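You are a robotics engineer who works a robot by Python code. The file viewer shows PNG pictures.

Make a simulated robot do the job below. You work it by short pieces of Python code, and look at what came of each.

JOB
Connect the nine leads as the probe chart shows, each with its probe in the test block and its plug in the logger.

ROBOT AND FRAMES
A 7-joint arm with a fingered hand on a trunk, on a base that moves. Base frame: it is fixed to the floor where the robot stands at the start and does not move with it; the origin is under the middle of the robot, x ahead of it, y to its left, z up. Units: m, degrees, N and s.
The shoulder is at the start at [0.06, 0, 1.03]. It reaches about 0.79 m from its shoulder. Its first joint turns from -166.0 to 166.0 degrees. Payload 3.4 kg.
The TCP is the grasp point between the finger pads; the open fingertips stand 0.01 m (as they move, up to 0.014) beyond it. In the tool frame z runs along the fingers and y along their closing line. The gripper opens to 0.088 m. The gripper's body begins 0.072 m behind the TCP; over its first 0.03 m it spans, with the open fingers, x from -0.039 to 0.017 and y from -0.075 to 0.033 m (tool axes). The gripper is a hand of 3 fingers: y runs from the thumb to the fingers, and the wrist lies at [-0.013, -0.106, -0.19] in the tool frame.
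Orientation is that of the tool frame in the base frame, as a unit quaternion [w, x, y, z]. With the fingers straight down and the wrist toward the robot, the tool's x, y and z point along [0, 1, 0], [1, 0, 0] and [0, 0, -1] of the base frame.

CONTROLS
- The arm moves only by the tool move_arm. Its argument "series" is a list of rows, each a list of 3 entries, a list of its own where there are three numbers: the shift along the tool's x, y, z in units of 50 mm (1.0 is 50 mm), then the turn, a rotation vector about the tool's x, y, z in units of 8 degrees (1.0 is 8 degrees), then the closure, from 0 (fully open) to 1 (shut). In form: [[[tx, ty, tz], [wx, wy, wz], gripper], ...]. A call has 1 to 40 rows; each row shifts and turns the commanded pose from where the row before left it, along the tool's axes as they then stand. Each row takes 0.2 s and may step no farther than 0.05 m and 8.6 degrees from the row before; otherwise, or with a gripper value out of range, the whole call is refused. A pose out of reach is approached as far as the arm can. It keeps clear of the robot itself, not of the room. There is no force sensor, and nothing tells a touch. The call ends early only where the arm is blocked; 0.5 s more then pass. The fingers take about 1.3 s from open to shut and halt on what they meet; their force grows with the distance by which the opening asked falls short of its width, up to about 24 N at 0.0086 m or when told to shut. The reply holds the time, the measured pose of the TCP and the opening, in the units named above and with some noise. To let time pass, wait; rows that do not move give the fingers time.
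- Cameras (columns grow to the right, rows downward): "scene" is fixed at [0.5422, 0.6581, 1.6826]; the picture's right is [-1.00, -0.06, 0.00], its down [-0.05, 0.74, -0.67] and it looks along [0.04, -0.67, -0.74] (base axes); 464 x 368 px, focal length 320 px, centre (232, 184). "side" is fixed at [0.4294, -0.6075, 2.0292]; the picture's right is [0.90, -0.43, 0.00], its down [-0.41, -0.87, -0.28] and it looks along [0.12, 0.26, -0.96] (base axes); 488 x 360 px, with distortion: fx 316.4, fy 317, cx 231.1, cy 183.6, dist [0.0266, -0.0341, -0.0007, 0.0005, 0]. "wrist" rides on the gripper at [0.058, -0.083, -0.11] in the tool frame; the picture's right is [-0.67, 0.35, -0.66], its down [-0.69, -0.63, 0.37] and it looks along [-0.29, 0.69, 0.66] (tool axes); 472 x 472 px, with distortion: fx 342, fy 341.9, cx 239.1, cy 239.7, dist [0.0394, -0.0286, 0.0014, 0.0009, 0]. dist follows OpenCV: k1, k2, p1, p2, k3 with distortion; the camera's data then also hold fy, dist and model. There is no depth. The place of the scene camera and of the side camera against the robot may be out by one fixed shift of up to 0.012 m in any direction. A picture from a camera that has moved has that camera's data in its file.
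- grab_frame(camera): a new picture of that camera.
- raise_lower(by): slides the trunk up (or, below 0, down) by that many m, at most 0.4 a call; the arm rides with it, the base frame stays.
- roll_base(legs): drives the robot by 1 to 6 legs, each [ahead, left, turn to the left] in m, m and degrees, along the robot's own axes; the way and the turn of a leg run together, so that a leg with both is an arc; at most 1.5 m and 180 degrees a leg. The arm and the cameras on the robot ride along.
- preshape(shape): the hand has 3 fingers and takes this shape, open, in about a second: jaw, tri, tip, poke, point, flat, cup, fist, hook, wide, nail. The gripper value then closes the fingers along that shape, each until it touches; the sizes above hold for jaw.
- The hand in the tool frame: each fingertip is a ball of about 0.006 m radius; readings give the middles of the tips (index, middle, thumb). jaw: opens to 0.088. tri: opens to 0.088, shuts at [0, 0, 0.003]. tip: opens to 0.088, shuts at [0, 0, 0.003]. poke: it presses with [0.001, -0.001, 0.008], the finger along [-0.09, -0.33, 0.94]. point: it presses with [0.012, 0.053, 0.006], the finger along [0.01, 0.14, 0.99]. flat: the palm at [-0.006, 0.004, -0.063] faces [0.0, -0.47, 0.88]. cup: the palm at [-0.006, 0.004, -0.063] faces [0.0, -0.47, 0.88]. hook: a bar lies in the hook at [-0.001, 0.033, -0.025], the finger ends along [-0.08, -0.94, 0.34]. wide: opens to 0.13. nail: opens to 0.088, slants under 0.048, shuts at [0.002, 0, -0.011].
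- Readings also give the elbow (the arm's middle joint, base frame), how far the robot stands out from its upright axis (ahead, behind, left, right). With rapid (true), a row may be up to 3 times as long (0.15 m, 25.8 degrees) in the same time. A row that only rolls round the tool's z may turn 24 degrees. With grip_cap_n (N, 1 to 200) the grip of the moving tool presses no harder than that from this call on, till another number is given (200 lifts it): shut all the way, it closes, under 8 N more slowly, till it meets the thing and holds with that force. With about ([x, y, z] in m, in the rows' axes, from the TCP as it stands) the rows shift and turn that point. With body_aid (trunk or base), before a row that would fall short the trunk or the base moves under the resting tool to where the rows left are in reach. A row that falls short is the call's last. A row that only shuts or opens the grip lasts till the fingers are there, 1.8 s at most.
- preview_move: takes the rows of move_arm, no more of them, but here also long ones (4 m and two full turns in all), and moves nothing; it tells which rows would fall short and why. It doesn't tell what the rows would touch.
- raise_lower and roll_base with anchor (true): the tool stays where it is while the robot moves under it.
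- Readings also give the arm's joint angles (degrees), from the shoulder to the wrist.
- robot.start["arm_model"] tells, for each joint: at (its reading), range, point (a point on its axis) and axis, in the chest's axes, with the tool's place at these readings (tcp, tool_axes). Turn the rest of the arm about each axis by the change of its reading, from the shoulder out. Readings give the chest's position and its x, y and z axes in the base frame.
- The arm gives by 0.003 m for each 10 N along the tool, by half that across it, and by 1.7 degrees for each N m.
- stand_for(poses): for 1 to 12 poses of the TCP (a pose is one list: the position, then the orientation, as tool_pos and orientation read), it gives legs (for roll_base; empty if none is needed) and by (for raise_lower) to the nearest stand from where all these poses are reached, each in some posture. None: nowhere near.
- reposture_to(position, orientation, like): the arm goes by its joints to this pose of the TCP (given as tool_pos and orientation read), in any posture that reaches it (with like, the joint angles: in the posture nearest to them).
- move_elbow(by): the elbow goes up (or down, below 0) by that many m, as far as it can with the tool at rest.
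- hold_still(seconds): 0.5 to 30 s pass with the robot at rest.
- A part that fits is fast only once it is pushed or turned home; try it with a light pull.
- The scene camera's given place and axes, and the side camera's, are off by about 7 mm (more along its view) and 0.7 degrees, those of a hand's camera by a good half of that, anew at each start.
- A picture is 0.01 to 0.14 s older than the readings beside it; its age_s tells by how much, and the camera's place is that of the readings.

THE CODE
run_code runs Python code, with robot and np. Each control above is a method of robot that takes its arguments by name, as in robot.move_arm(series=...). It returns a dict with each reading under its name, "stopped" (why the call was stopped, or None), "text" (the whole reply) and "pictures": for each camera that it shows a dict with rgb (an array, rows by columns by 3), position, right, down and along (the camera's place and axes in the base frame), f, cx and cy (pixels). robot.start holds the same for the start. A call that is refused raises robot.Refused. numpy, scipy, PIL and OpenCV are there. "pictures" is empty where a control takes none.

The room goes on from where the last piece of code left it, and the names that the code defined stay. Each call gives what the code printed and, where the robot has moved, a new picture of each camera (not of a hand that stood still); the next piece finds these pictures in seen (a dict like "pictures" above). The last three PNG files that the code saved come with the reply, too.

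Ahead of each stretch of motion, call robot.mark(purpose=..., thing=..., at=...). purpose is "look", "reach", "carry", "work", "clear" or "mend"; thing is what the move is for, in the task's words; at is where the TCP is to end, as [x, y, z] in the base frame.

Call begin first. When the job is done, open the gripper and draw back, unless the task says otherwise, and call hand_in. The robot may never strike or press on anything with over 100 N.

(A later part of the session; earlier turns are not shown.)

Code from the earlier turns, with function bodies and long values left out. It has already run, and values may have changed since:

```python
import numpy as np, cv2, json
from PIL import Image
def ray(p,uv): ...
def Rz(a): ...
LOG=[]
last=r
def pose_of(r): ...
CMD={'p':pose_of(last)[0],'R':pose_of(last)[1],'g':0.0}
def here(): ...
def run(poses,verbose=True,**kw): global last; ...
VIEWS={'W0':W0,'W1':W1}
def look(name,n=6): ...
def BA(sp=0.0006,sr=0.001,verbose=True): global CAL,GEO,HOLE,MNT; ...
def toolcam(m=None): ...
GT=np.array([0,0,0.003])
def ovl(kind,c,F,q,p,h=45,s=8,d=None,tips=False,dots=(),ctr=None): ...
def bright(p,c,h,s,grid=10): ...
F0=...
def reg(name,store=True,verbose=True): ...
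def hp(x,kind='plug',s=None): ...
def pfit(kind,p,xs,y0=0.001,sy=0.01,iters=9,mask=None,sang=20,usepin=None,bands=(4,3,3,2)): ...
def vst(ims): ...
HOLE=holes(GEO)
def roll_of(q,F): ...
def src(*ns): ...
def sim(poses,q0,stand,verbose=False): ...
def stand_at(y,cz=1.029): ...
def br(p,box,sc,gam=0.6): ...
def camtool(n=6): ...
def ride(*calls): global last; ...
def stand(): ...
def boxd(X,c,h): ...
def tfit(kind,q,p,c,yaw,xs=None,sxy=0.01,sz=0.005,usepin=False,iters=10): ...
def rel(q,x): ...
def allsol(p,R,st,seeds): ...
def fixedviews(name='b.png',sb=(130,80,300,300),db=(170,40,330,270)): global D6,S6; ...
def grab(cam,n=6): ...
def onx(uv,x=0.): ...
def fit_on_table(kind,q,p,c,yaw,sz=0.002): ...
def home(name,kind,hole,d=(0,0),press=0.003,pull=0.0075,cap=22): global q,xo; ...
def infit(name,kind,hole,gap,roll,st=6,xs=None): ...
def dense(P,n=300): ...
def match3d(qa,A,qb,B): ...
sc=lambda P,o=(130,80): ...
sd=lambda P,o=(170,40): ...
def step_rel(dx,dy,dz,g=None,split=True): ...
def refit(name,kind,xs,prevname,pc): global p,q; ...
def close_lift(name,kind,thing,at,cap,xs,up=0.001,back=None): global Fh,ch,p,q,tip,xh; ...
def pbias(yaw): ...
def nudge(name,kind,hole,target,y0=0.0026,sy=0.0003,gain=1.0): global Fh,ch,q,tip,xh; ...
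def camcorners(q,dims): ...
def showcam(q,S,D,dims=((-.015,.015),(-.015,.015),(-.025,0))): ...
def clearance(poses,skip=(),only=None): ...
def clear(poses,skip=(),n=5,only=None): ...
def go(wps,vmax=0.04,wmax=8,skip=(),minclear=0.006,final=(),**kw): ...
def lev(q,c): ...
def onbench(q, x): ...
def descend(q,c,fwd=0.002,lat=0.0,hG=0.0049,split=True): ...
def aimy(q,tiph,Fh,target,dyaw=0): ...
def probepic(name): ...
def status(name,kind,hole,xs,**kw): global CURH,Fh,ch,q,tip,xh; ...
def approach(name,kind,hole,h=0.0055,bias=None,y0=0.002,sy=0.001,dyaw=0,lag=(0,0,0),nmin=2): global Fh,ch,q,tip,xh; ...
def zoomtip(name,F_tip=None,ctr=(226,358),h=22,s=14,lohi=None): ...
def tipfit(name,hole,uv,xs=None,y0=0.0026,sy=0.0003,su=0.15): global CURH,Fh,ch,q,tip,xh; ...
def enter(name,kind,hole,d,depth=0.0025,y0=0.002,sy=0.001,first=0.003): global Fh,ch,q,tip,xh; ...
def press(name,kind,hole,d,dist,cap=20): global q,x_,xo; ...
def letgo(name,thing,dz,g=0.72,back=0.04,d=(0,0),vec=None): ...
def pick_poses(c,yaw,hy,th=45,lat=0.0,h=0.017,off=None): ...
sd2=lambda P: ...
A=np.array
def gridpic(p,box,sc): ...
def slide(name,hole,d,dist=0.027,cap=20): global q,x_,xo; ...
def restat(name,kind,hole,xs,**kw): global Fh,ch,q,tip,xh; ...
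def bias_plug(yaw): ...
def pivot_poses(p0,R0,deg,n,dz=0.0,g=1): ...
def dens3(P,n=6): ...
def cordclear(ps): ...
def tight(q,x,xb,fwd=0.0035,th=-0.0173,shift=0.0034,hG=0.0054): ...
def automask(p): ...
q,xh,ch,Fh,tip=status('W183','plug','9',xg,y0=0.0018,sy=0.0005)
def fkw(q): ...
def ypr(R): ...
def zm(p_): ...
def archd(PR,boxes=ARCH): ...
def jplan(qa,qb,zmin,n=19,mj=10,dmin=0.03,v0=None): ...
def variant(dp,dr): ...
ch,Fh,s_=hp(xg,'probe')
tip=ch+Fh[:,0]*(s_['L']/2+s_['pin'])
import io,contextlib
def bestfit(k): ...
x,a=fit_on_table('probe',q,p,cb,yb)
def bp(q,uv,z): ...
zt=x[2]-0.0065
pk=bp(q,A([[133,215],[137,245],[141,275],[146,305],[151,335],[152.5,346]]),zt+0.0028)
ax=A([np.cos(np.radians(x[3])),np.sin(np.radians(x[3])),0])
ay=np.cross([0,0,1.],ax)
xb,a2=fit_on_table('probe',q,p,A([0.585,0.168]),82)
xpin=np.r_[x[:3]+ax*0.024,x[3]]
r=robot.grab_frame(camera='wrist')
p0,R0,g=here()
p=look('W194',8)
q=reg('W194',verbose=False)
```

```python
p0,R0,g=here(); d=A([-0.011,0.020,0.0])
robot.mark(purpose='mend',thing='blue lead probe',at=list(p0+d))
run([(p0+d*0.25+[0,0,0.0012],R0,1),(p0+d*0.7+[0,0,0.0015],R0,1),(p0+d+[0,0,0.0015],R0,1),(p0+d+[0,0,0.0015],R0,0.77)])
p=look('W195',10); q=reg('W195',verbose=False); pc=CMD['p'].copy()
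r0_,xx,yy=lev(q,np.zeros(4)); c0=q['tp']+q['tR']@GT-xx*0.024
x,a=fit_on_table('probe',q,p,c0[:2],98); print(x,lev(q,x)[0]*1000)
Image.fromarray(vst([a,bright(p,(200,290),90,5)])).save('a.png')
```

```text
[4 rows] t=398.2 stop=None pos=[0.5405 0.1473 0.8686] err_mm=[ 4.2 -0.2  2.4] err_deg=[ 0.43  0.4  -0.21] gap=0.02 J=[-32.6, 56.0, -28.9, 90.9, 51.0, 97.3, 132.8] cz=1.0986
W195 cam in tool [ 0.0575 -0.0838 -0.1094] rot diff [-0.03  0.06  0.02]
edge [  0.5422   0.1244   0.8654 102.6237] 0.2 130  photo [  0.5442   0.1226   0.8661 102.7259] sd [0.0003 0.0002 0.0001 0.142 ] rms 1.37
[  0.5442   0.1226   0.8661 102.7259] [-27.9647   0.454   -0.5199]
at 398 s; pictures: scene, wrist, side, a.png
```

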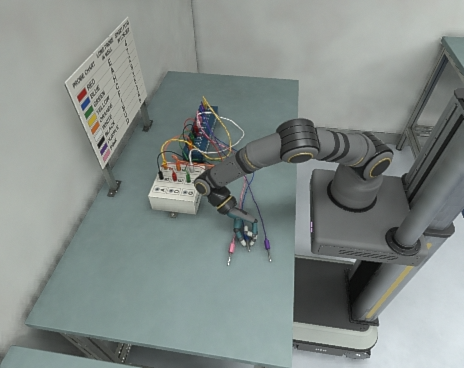

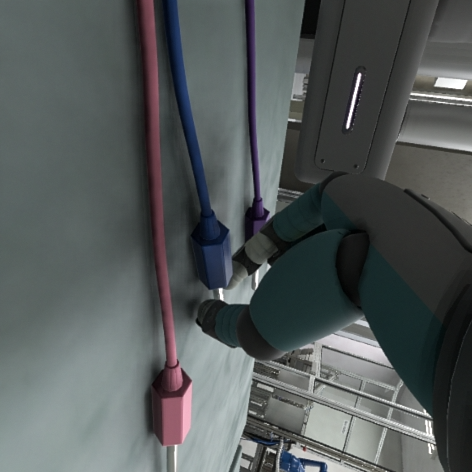

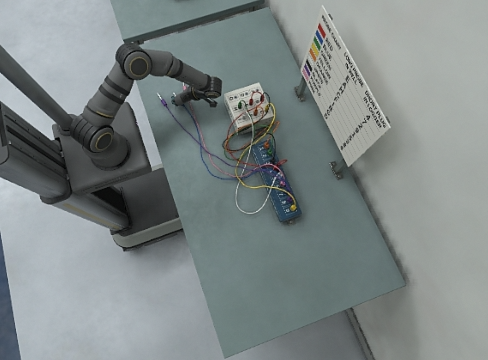

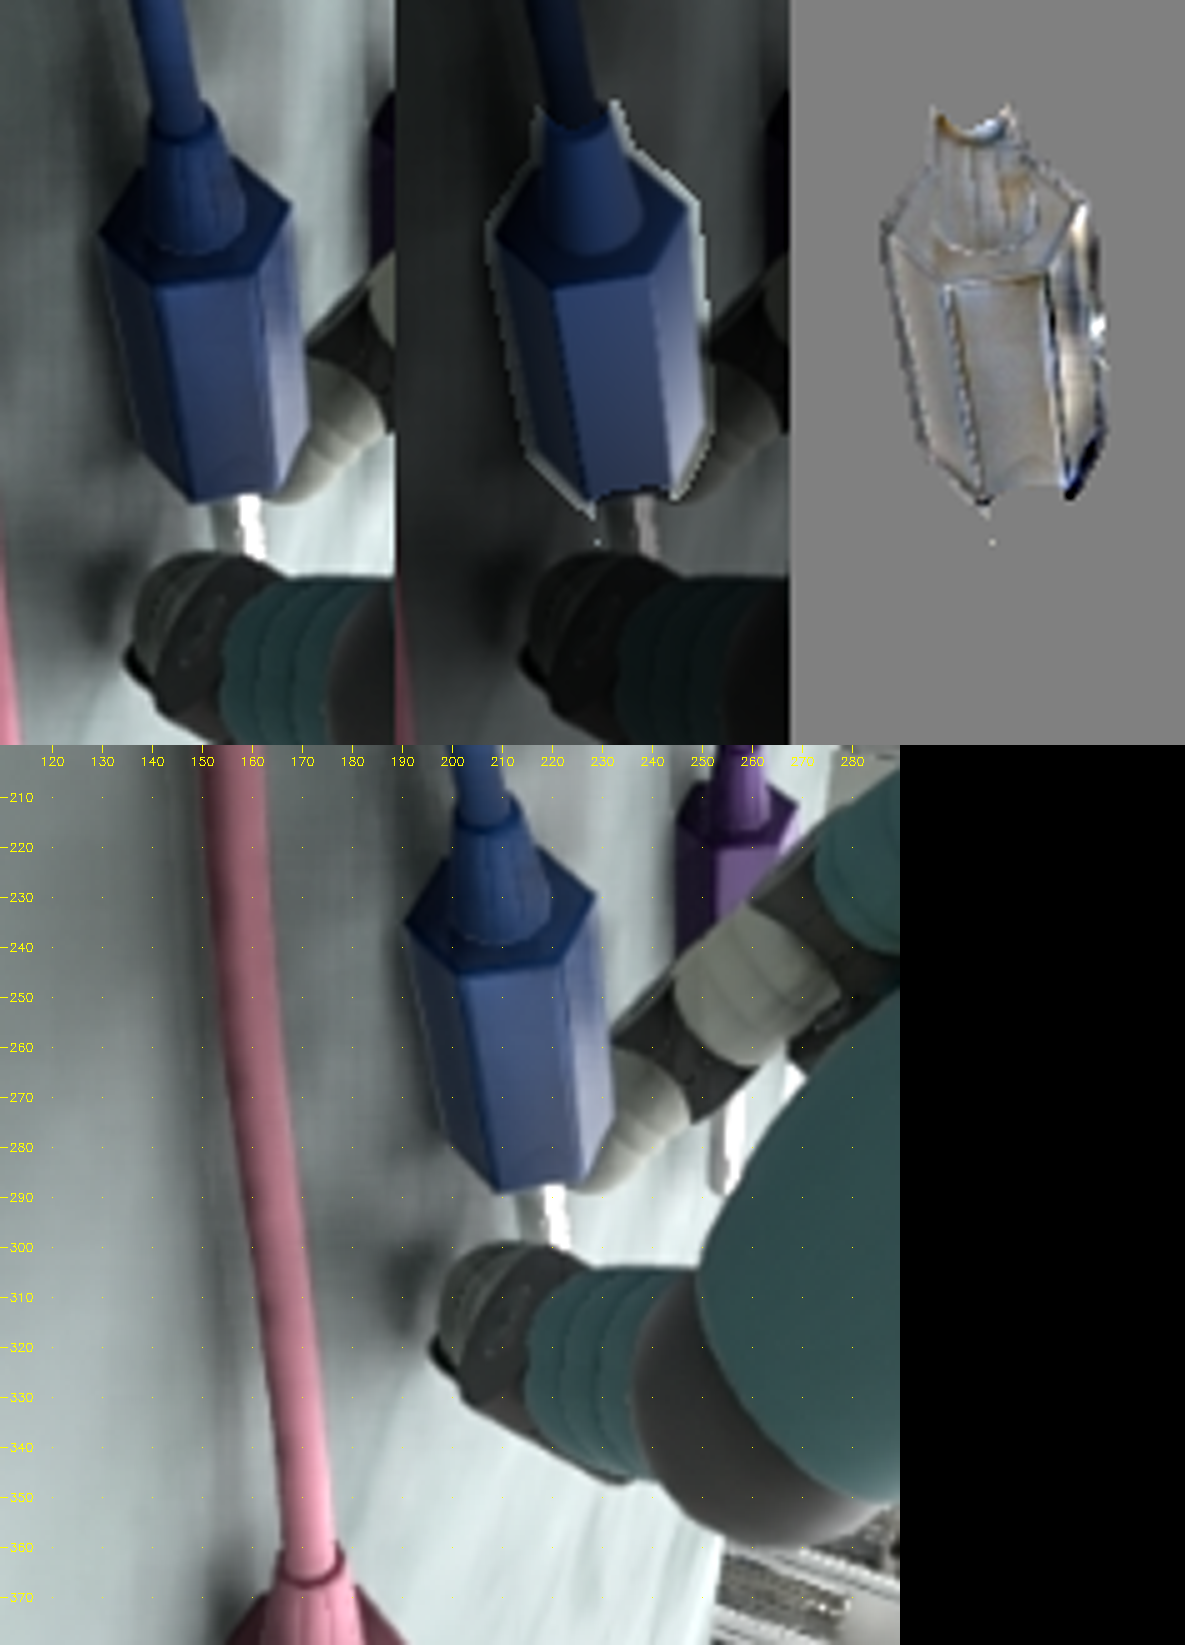

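```python
print(last['fingertips'],last['finger_gap'])
p=look('W196',10); q=reg('W196',verbose=False)
x,a=fit_on_table('probe',q,p,x[:2],x[3]); print(x,lev(q,x)[0]*1000)
Image.fromarray(np.hstack([bright(VIEWS[k],(215,305),50,5) for k in ('W194','W196','W192')])).save('a.png')
```

```text
[[0.0003, 0.0125, 0.0024], [-0.0069, -0.0018, -0.0492], [-0.0003, -0.0098, 0.0013]] 0.02
W196 cam in tool [ 0.0575 -0.0838 -0.1094] rot diff [-0.03  0.06  0.02]
edge [  0.5423   0.1243   0.8654 102.685 ] 0.21 130  photo [  0.5442   0.1226   0.8661 102.7263] sd [0.0003 0.0002 0.0001 0.1425] rms 1.36
[  0.5442   0.1226   0.8661 102.7263] [-27.9475   0.465   -0.5267]
at 398 s; pictures: a.png
```

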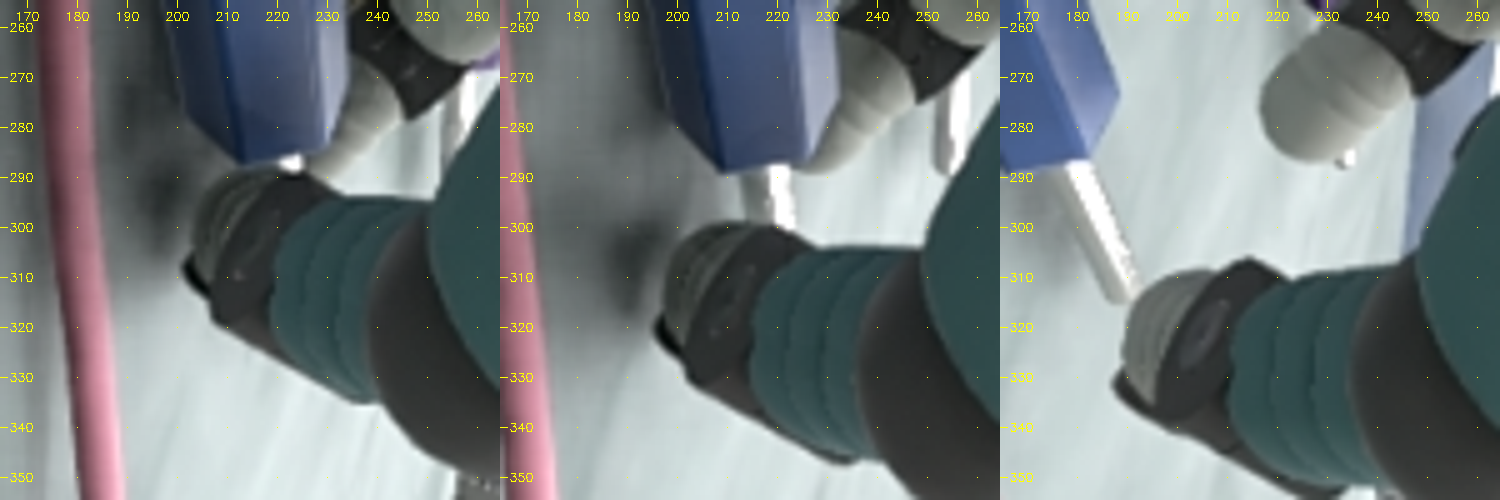

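```python
def prefit(k,f0=0.003,yaw_off=0):
    q_=CAL[k]; p_=VIEWS[k]; r0_,xx,yy=lev(q_,np.zeros(4)); c0=q_['tp']+q_['tR']@GT+xx*f0; yw=np.degrees(np.arctan2(xx[1],xx[0]))+yaw_off
    with contextlib.redirect_stdout(io.StringIO()):
        x_,a_=fit_on_table('probe',q_,p_,c0[:2],yw)
    return (lev(q_,x_)[0]*1000).round(1),round(x_[3]-yw+yaw_off,1)
for k in ['W25','W77','W91','W101','W117','W136','W190']:
    if k in CAL: print(k,VIEWS[k]['cmd'][0].round(4),prefit(k))
print('W193',prefit('W193',-0.024,10))
```

```text
W77 [0.5259 0.181  0.8741] (array([ 2.4,  1.2, -7.3]), np.float64(0.1))
W91 [0.6165 0.1697 0.8667] (array([-9.1, -9.2,  4.4]), np.float64(-0.7))
W101 [0.6539 0.1712 0.8663] (array([-1.2, -3.5,  0.8]), np.float64(8.4))
W117 [ 0.4783 -0.0332  0.8667] (array([ -7.6, -10.5,   3.7]), np.float64(3.3))
W136 [ 0.4012 -0.3569  0.8685] (array([ 6.6, -0.4, -1.3]), np.float64(-2.4))
W190 [0.5516 0.1474 0.8676] (array([ 3.5, -1.5, -0.8]), np.float64(0.0))
W193 (array([-26.8,  -6.6,   0.9]), np.float64(19.5))
at 398 s; pictures: none, as the robot has not moved
```

```python
p0,R0,g=here(); r_,xx,yy=lev(q,x); d=xx*(r_[0]-0.004)+yy*(r_[1]+0.0004); R1=Rz(3)@R0
robot.mark(purpose='reach',thing='blue lead probe',at=list(p0+d))
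ps=[(p0+[0,0,0.008],R0,0.77),(p0+d*0.35+[0,0,0.014],Rz(1.5)@R0,0.77),(p0+d+[0,0,0.012],R1,0.77)]
clear(ps+[(p0+d,R1,0.77)],only=['cam','arm','wrist','flange'])
run(ps,grip_cap_n=12); print(last['fingertips'])
p=look('W197',10); q=reg('W197',verbose=False); pc=CMD['p'].copy()
x,a=fit_on_table('probe',q,p,x[:2],x[3]); print(x,lev(q,x)[0]*1000)
Image.fromarray(vst([a,bright(p,(200,300),80,5)])).save('a.png')
```

```text
clear mm: [(32, 'cam', 'block', 2), (36, 'cam', 'table', 3), (36, 'wrist', 'block', 3), (43, 'wrist', 'H', 3), (49, 'flange', 'block', 3)]
[3 rows] t=399.5 stop=None pos=[0.5435 0.1148 0.8794] err_mm=[ 3.7 -0.9  1.2] err_deg=[ 0.34  0.31 -0.43] gap=0.02 J=[-29.9, 55.7, -30.4, 89.3, 46.1, 100.5, 129.4] cz=1.0986
[[-0.0005, 0.0159, 0.004], [-0.0065, -0.0048, -0.0415], [-0.0006, -0.0161, 0.0031]]
W197 cam in tool [ 0.0586 -0.0857 -0.1116] rot diff [0.27 0.01 0.07]
edge [  0.5439   0.1212   0.8654 102.8051] 0.25 73  photo [  0.5464   0.1187   0.8666 102.9588] sd [0.0005 0.0005 0.0002 0.2084] rms 1.29
[  0.5464   0.1187   0.8666 102.9588] [  3.159   -1.4876 -11.1587]
at 399 s; pictures: scene, wrist, side, a.png
```

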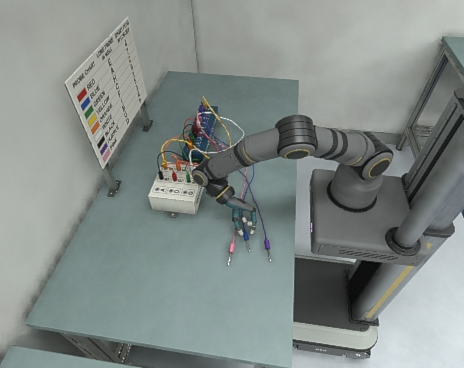

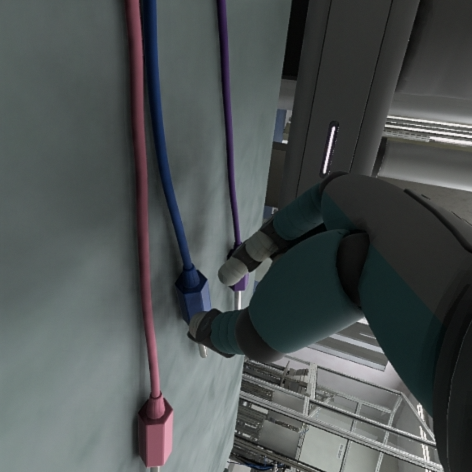

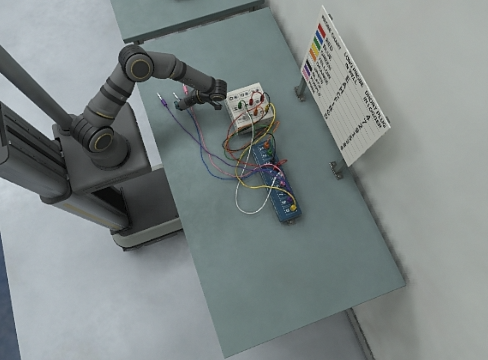

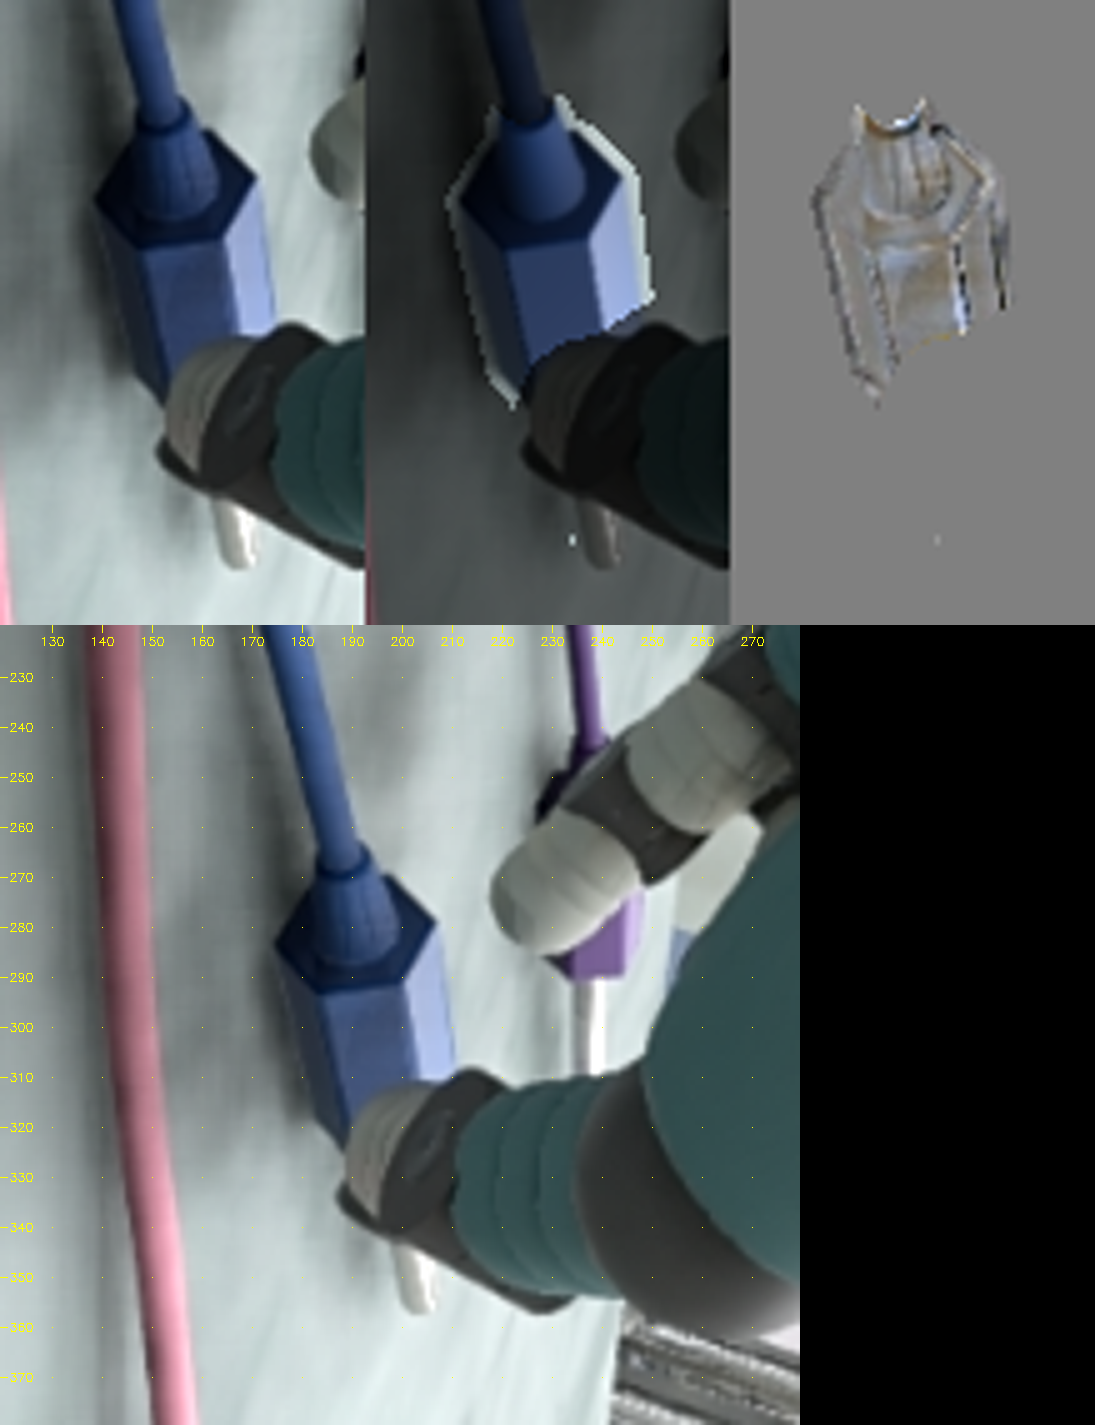

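```python
descend(q,x,fwd=0.0042,lat=0.0,hG=0.0038)
def close_peek(name,cap=12,lift=0.008):
    global p,q,xh,ch,Fh,tip
    p0,R0,g=here()
    run([(p0,R0,min(0.88,g+0.06)),(p0,R0,1.0),(p0,R0,1.0)],grip_cap_n=cap); print(last['fingertips'])
    run([(p0+[0,0,lift*0.5],R0,1),(p0+[0,0,lift],R0,1)]); print(last['fingertips'])
    peek(name)
def peek(name):
    global p,q,xh,ch,Fh,tip
    p=look(name,10); q=reg(name,verbose=False); best=None
    for r in (-22,0,22):
        r_=pfit('probe',p,A([0.0045,0.0026,-0.0005,r,0,0]),y0=0.0023)
        e=float(np.sqrt(np.mean(r_[4].resid(r_[4].basis(*hp(r_[0],'probe')))**2)))
        if best is None or e<best[0]: best=(e,r_)
    xh,ch,Fh,tip,P=best[1]
    Image.fromarray(vst([P.picture(*hp(xh,'probe'),5),ovl('probe',ch,Fh,toolcam(),p,60,6)])).save('a.png')
close_peek('W198')
```

```text
end relative to pinch [  3.2  -1.5 -11.2]
step [ 1.7 -0.7 -0. ] -13.9
clear mm: [(7, 'thumb2', 'table', 1), (16, 'index', 'table', 1)]
[2 rows] t=400.5 stop=None pos=[0.5466 0.1148 0.869 ] err_mm=[ 5.1 -0.1  4.6] err_deg=[ 0.58  0.47 -0.12] gap=0.0205 J=[-29.0, 58.0, -29.7, 87.6, 46.6, 100.1, 129.0] cz=1.0987
[3 rows] t=401.8 stop=None pos=[0.5453 0.1146 0.8684] err_mm=[ 3.8 -0.3  4. ] err_deg=[ 0.5   0.6  -0.23] gap=0.0173 J=[-29.1, 57.9, -29.7, 87.8, 46.5, 100.0, 129.1] cz=1.0986
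[[-0.0003, 0.0132, 0.0019], [-0.0071, -0.0035, -0.0473], [-0.0014, -0.0096, 0.0008]]
[2 rows] t=402.8 stop=None pos=[0.5469 0.1141 0.8753] err_mm=[ 5.4 -0.8  2.9] err_deg=[ 0.34  0.31 -0.43] gap=0.0141 J=[-29.3, 56.8, -30.0, 88.2, 46.2, 100.3, 129.3] cz=1.0986
[[0.0013, 0.0094, 0.0015], [-0.0073, -0.0015, -0.0487], [-0.0001, -0.0085, 0.0007]]
W198 cam in tool [ 0.0601 -0.084  -0.1112] rot diff [0.27 0.08 0.07]
mm [ 4.5  2.7 -1.2] deg [-26.8   2.7   0.7] sd [1.2 0.8 0.4] [1.4 0.1 0.3] rms 1.98 tip [58.4  2.7 -3.8]
mm [1.1 0.2 0.2] deg [-6.8  3.1  1.1] sd [1.1 0.8 0.4] [1.3 0.1 0.3] rms 1.98 tip [55.   1.  -2.8]
mm [ 4.3  2.6 -1.2] deg [14.7  2.7 -0.3] sd [1.1 0.8 0.4] [1.5 0.2 0.3] rms 1.94 tip [58.2  2.7 -3.7]
at 403 s; pictures: scene, wrist, side, a.png
```

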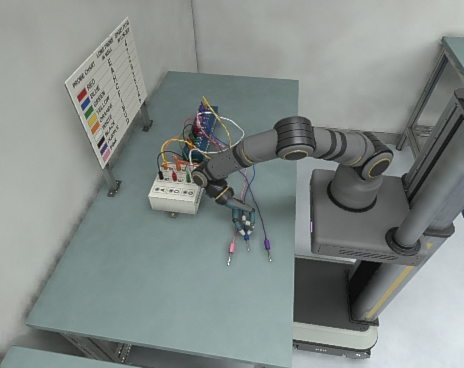

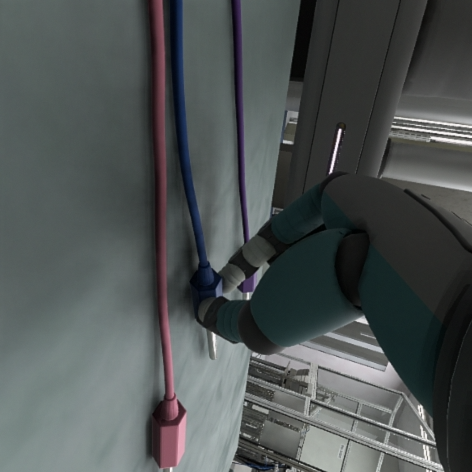

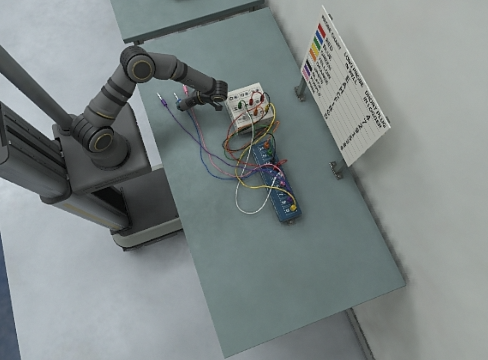

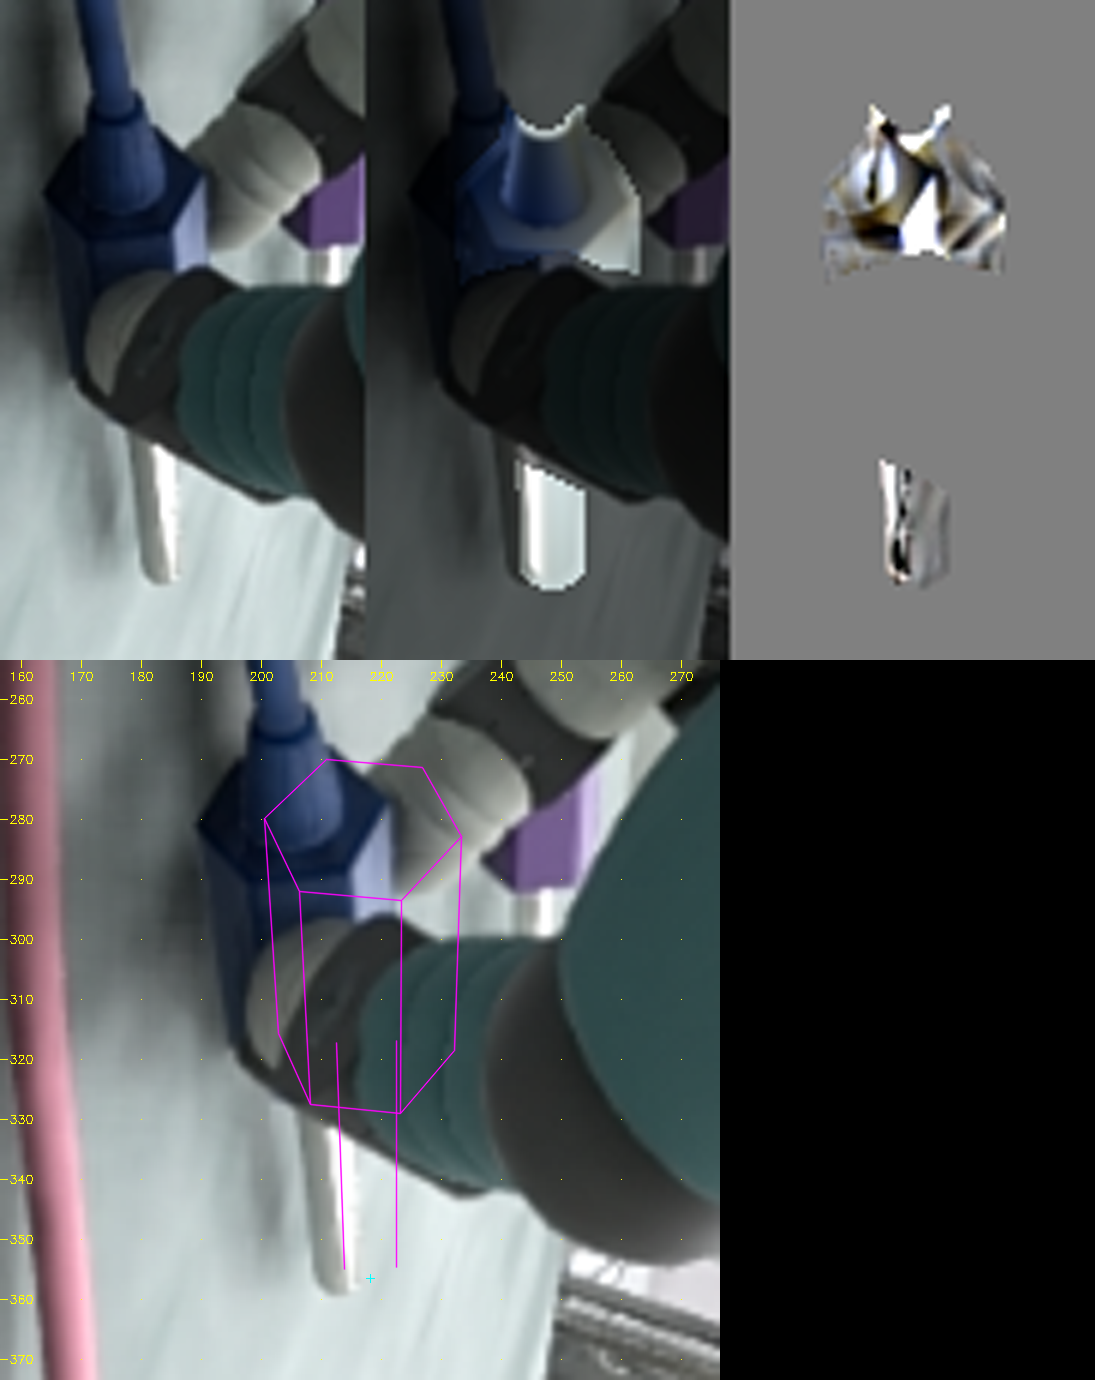

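```python
for j in range(-12,0):
    pp,RR,r=LOG[j]; e=A(r['tool_pos'])-pp; y=RR[:,1]; xx=np.cross(y,[0,0,1.]); ft=A(r['fingertips'])*1000; Rm=pose_of(r)[1]
    print(r['time'],pp.round(4),'z',r['tool_pos'][2],'roll',round(np.degrees(np.arcsin(Rm[2,1])),2),'gap',r['finger_gap'],'idx',(F0.T@(ft[0]-GT*1000)).round(1),'thb',(F0.T@(ft[2]-GT*1000)).round(1))
for k in ['W26','W78','W92','W102','W118','W137','W191']:
    pc_=VIEWS[k]['cmd'][0]; i=[j for j,l in enumerate(LOG) if np.allclose(l[0],pc_,atol=1e-6)][0]
    print(k,[(LOG[j][2]['tool_pos'][2],round(np.degrees(np.arcsin(pose_of(LOG[j][2])[1][2,1])),2)) for j in (i-2,i-1)])
q=CAL['W198']; xq,a=fit_on_table('probe',q,VIEWS['W198'],x[:2],x[3]); print(xq,lev(q,xq)[0]*1000); Image.fromarray(a).save('a.png')
```

```text
386.2 [0.5516 0.1474 0.8681] z 0.8695 roll 0.37 gap 0.0152 idx [-1.4 12.   0.3] thb [ -0.9 -11.8   0.8]
387.3 [0.5504 0.1354 0.9096] z 0.9118 roll 0.37 gap 0.0148 idx [-1.3 11.6  0.7] thb [ -0.9 -11.8   0.8]
390.3 [ 0.605 -0.075  1.145] z 1.1447 roll -0.0 gap 0.0 idx [-0.4  2.5 -0.9] thb [-0.3 -4.1  2. ]
393.3 [0.5526 0.1244 0.8861] z 0.8893 roll 0.43 gap 0.018 idx [ 0.1 15.4 -0.2] thb [ -0.3 -15.5   0. ]
394.1 [0.5473 0.1275 0.8627] z 0.868 roll 0.53 gap 0.0185 idx [ 0.1 15.4 -0.2] thb [  0.2 -14.9   1.8]
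395.4 [0.5473 0.1275 0.8627] z 0.8678 roll 0.76 gap 0.0153 idx [ 0.3 13.9  0.3] thb [-2.1 -7.6  1.5]
396.2 [0.5473 0.1275 0.8647] z 0.8688 roll 0.63 gap 0.0122 idx [-0.3 11.1  0.1] thb [-3.3 -4.1  1.4]
398.2 [0.5363 0.1475 0.8662] z 0.8686 roll 0.34 gap 0.02 idx [-0.6 12.5  0.2] thb [-1.  -9.8  1.4]
399.5 [0.5398 0.1157 0.8782] z 0.8794 roll 0.24 gap 0.02 idx [ 1.1 15.9 -0.4] thb [  0.5 -16.1   0.4]
400.5 [0.5415 0.1149 0.8644] z 0.869 roll 0.35 gap 0.0205 idx [ 1.1 15.9 -0.4] thb [  0.1 -15.9   1.6]
401.8 [0.5415 0.1149 0.8644] z 0.8684 roll 0.49 gap 0.0173 idx [-0.6 13.2  1. ] thb [-0.6 -9.6  2.5]
402.8 [0.5415 0.1149 0.8724] z 0.8753 roll 0.24 gap 0.0141 idx [-2.   9.4  0.1] thb [-1.6 -8.5  1.7]
W26 [(0.8683, np.float64(0.23)), (0.8685, np.float64(0.12))]
W78 [(0.8684, np.float64(0.21)), (0.8695, np.float64(0.29))]
W92 [(0.8693, np.float64(0.22)), (0.8689, np.float64(0.37))]
W102 [(0.8679, np.float64(0.22)), (0.8681, np.float64(0.2))]
W118 [(0.8685, np.float64(0.32)), (0.8685, np.float64(0.32))]
W137 [(0.8691, np.float64(-0.16)), (0.868, np.float64(-0.01))]
W191 [(0.8701, np.float64(0.34)), (0.8695, np.float64(0.37))]
edge [  0.5414   0.1188   0.8654 106.2598] 0.28 49  photo [ 0.543   0.1188  0.8656 99.9781] sd [0.0007 0.0006 0.0003 0.3889] rms 1.32
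[ 0.543   0.1188  0.8656 99.9781] [ 6.0446  3.3198 -6.8213]
at 403 s; pictures: a.png
```

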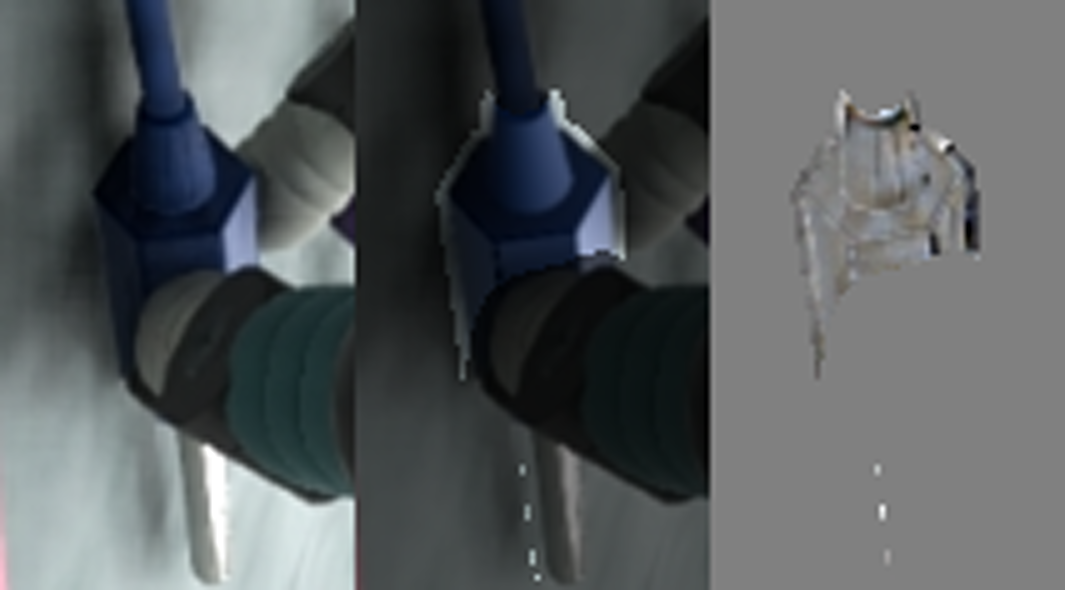

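```python
p0,R0,g=here(); r_,xx,yy=lev(q,xq)
pa=p0+xx*0.0003+yy*0.0008; pa[2]=0.8658
run([(p0,R0,0.77),(np.r_[pa[:2],0.869],R0,0.77),(pa,R0,0.77)],grip_cap_n=15); print(last['fingertips'])
p=look('W199',10); q=reg('W199',verbose=False)
x,a=fit_on_table('probe',q,p,xq[:2],101); print(x,lev(q,x)[0]*1000)
Image.fromarray(vst([a,bright(p,(210,305),60,6)])).save('a.png')
```

```text
[3 rows] t=404.6 stop=None pos=[0.5443 0.1148 0.8683] err_mm=[ 3.7 -0.3  2.5] err_deg=[ 0.41  0.39 -0.4 ] gap=0.0203 J=[-29.1, 57.6, -29.7, 88.1, 46.5, 99.8, 129.0] cz=1.0987
[[-0.0003, 0.0155, 0.003], [-0.0069, -0.0037, -0.0407], [-0.0017, -0.0153, 0.0018]]
W199 cam in tool [ 0.0592 -0.086  -0.1111] rot diff [0.3  0.06 0.13]
edge [  0.5446   0.1192   0.8653 100.4742] 0.16 49  photo [  0.5442   0.1189   0.8653 101.1144] sd [0.0008 0.0007 0.0003 0.7487] rms 1.33
[  0.5442   0.1189   0.8653 101.1144] [ 3.9949  1.6024 -0.6354]
at 405 s; pictures: scene, wrist, side, a.png
```

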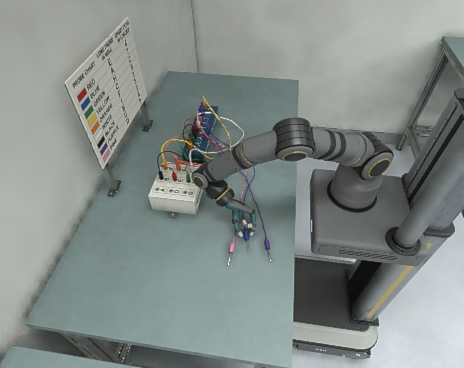

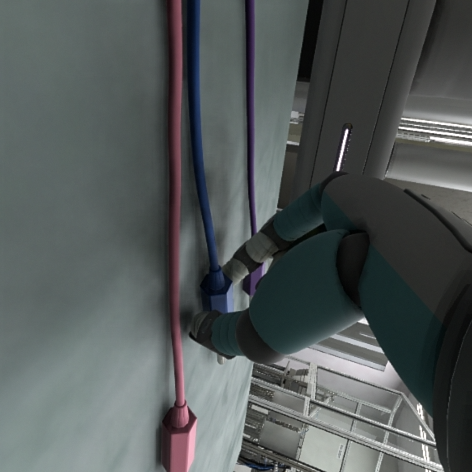

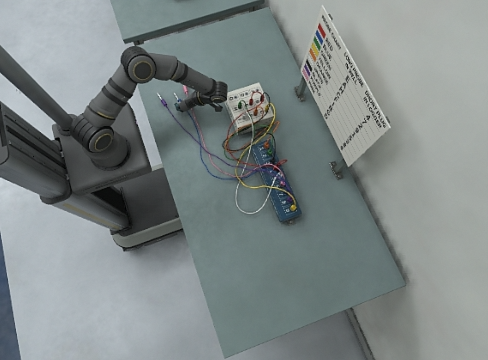

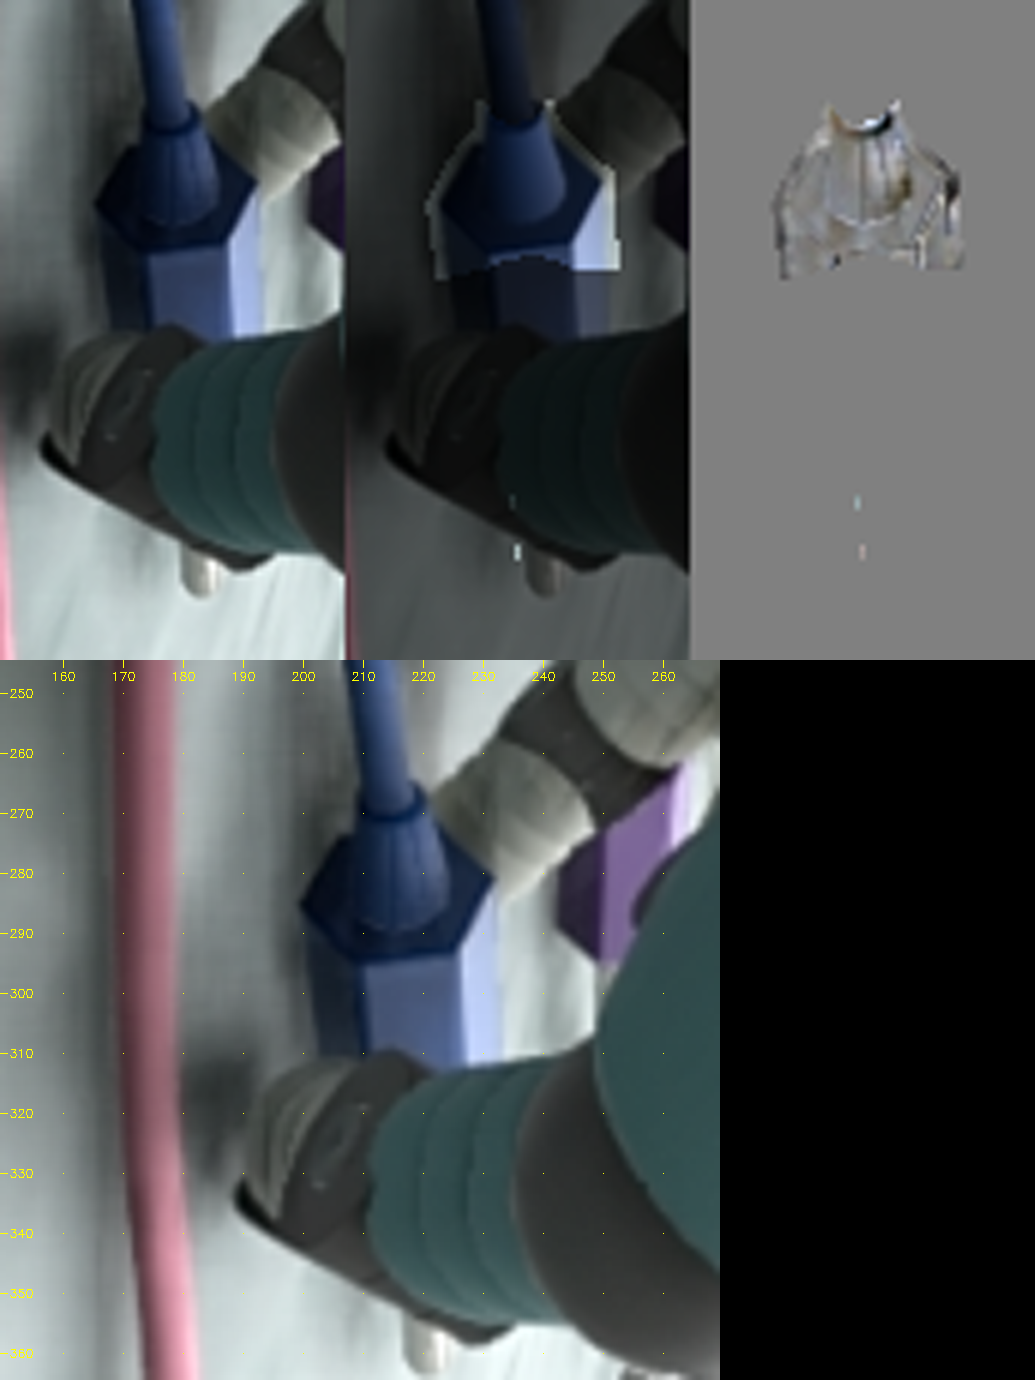

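```python
p0,R0,g=here(); r_,xx,yy=lev(q,x); up=A([0,0,1.])
run([(p0-yy*0.0012+up*0.0006,R0,0.85),(p0-yy*0.0012+up*0.0006,R0,1.0)],grip_cap_n=14)
def ftp(): ft=A(last['fingertips'])*1000; print('idx',(F0.T@(ft[0]-GT*1000)).round(1),'thb',(F0.T@(ft[2]-GT*1000)).round(1),'sep',round(ft[0][1]-ft[2][1],1))
ftp()
run([(p0-yy*0.0038+up*0.0012,R0,1.0)]); ftp()
peek('W200')
```

```text
[2 rows] t=405.6 stop=None pos=[0.5447 0.115  0.8681] err_mm=[ 2.9 -0.3  1.7] err_deg=[ 0.4   0.48 -0.19] gap=0.0152 J=[-29.1, 57.8, -29.6, 87.9, 46.5, 99.9, 129.2] cz=1.0986
idx [-0.7 10.5 -0.4] thb [ -1.  -10.2   1.8] sep 20.7
[1 rows] t=406.3 stop=None pos=[0.5476 0.1155 0.8685] err_mm=[ 3.2 -0.3  1.5] err_deg=[ 0.4   0.48 -0.19] gap=0.0137 J=[-28.9, 58.0, -29.5, 87.1, 46.5, 100.3, 129.5] cz=1.0986
idx [-0.7 10.5 -0.4] thb [ -0.6 -10.7   1.1] sep 21.2
W200 cam in tool [ 0.0592 -0.0836 -0.1115] rot diff [ 0.03 -0.08  0.17]
mm [1.5 1.2 0.9] deg [-36.    1.6   0.9] sd [1.1 0.8 0.4] [1.1 0.1 0.3] rms 1.53 tip [55.4  1.5 -0.8]
mm [1.7 1.4 0.8] deg [14.7  1.7 -0.1] sd [1.  0.7 0.3] [0.4 0.2 0.3] rms 1.38 tip [55.6  1.5 -0.8]
mm [1.5 1.2 0.8] deg [14.9  1.7 -0.1] sd [1.  0.7 0.3] [0.4 0.1 0.3] rms 1.38 tip [55.4  1.4 -0.8]
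at 406 s; pictures: scene, wrist, side, a.png
```

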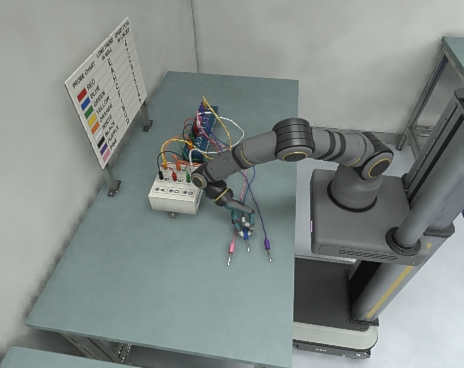

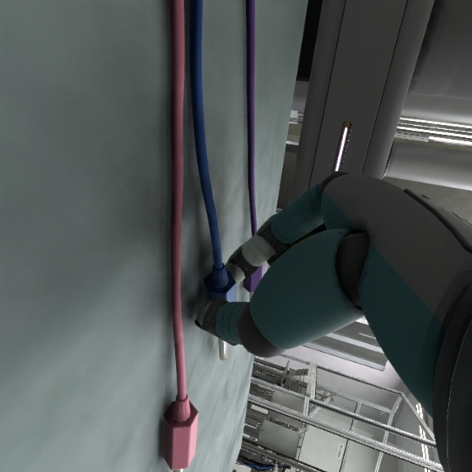

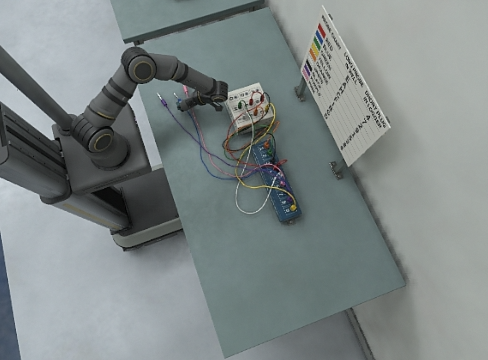

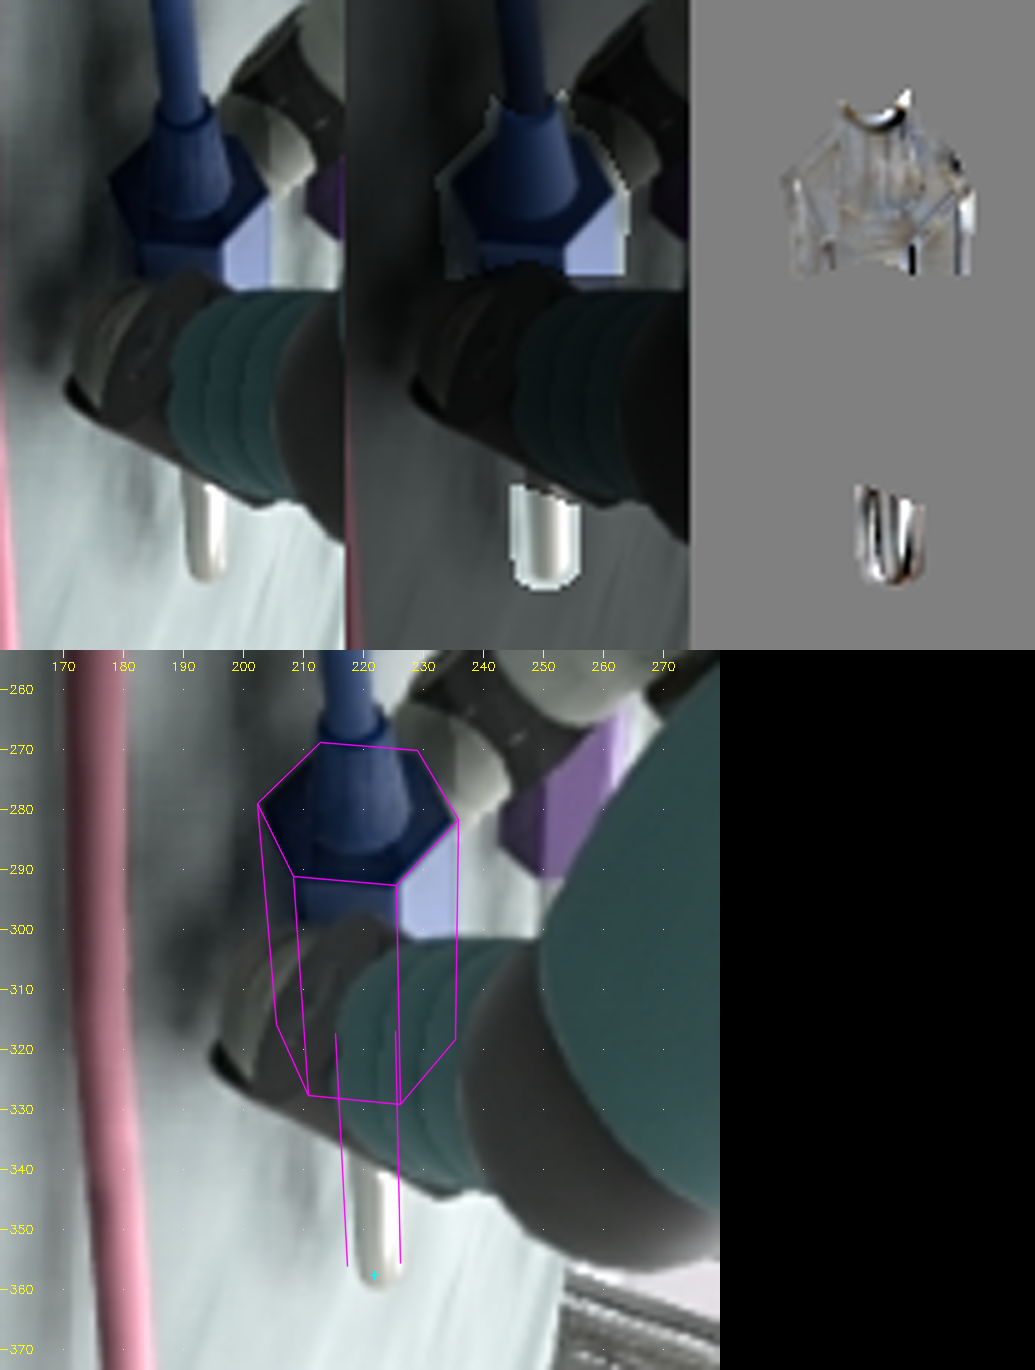

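```python
p0,R0,g=here(); b=-(R0@F0)[:,0]
robot.mark(purpose='carry',thing='blue lead probe',at=list(HOLE['A']+[0,0,0.012]))
run([(p0+[0,0,0.008],R0,1),(p0+b*0.003+[0,0,0.023],R0,1),(p0+b*0.008+[0,0,0.041],R0,1)]); ftp()
peek('W201')
```

```text
[3 rows] t=407.5 stop=None pos=[0.5516 0.1064 0.9083] err_mm=[ 5.7 -1.6  0.3] err_deg=[ 0.25  0.13 -0.24] gap=0.0092 J=[-29.1, 52.2, -31.3, 88.7, 44.1, 103.6, 130.8] cz=1.0986
idx [-0.6 10.  -1.3] thb [ -0.4 -11.7   1. ] sep 21.7
W201 cam in tool [ 0.0586 -0.0835 -0.1102] rot diff [0.06 0.13 0.18]
mm [ 3.7  1.8 -0.3] deg [-41.3   0.8  -0.6] sd [0.6 0.4 0.2] [0.7 0.1 0.2] rms 1.54 tip [57.7  1.  -0.8]
mm [ 4.6  2.3 -0.6] deg [16.8  0.3 -1. ] sd [0.7 0.5 0.2] [0.5 0.1 0.2] rms 1.52 tip [58.5  1.4 -1. ]
mm [ 3.9  1.9 -0.4] deg [17.4  0.4 -0.9] sd [0.7 0.5 0.2] [0.6 0.1 0.2] rms 1.52 tip [57.9  1.1 -0.8]
at 407 s; pictures: scene, wrist, side, a.png
```

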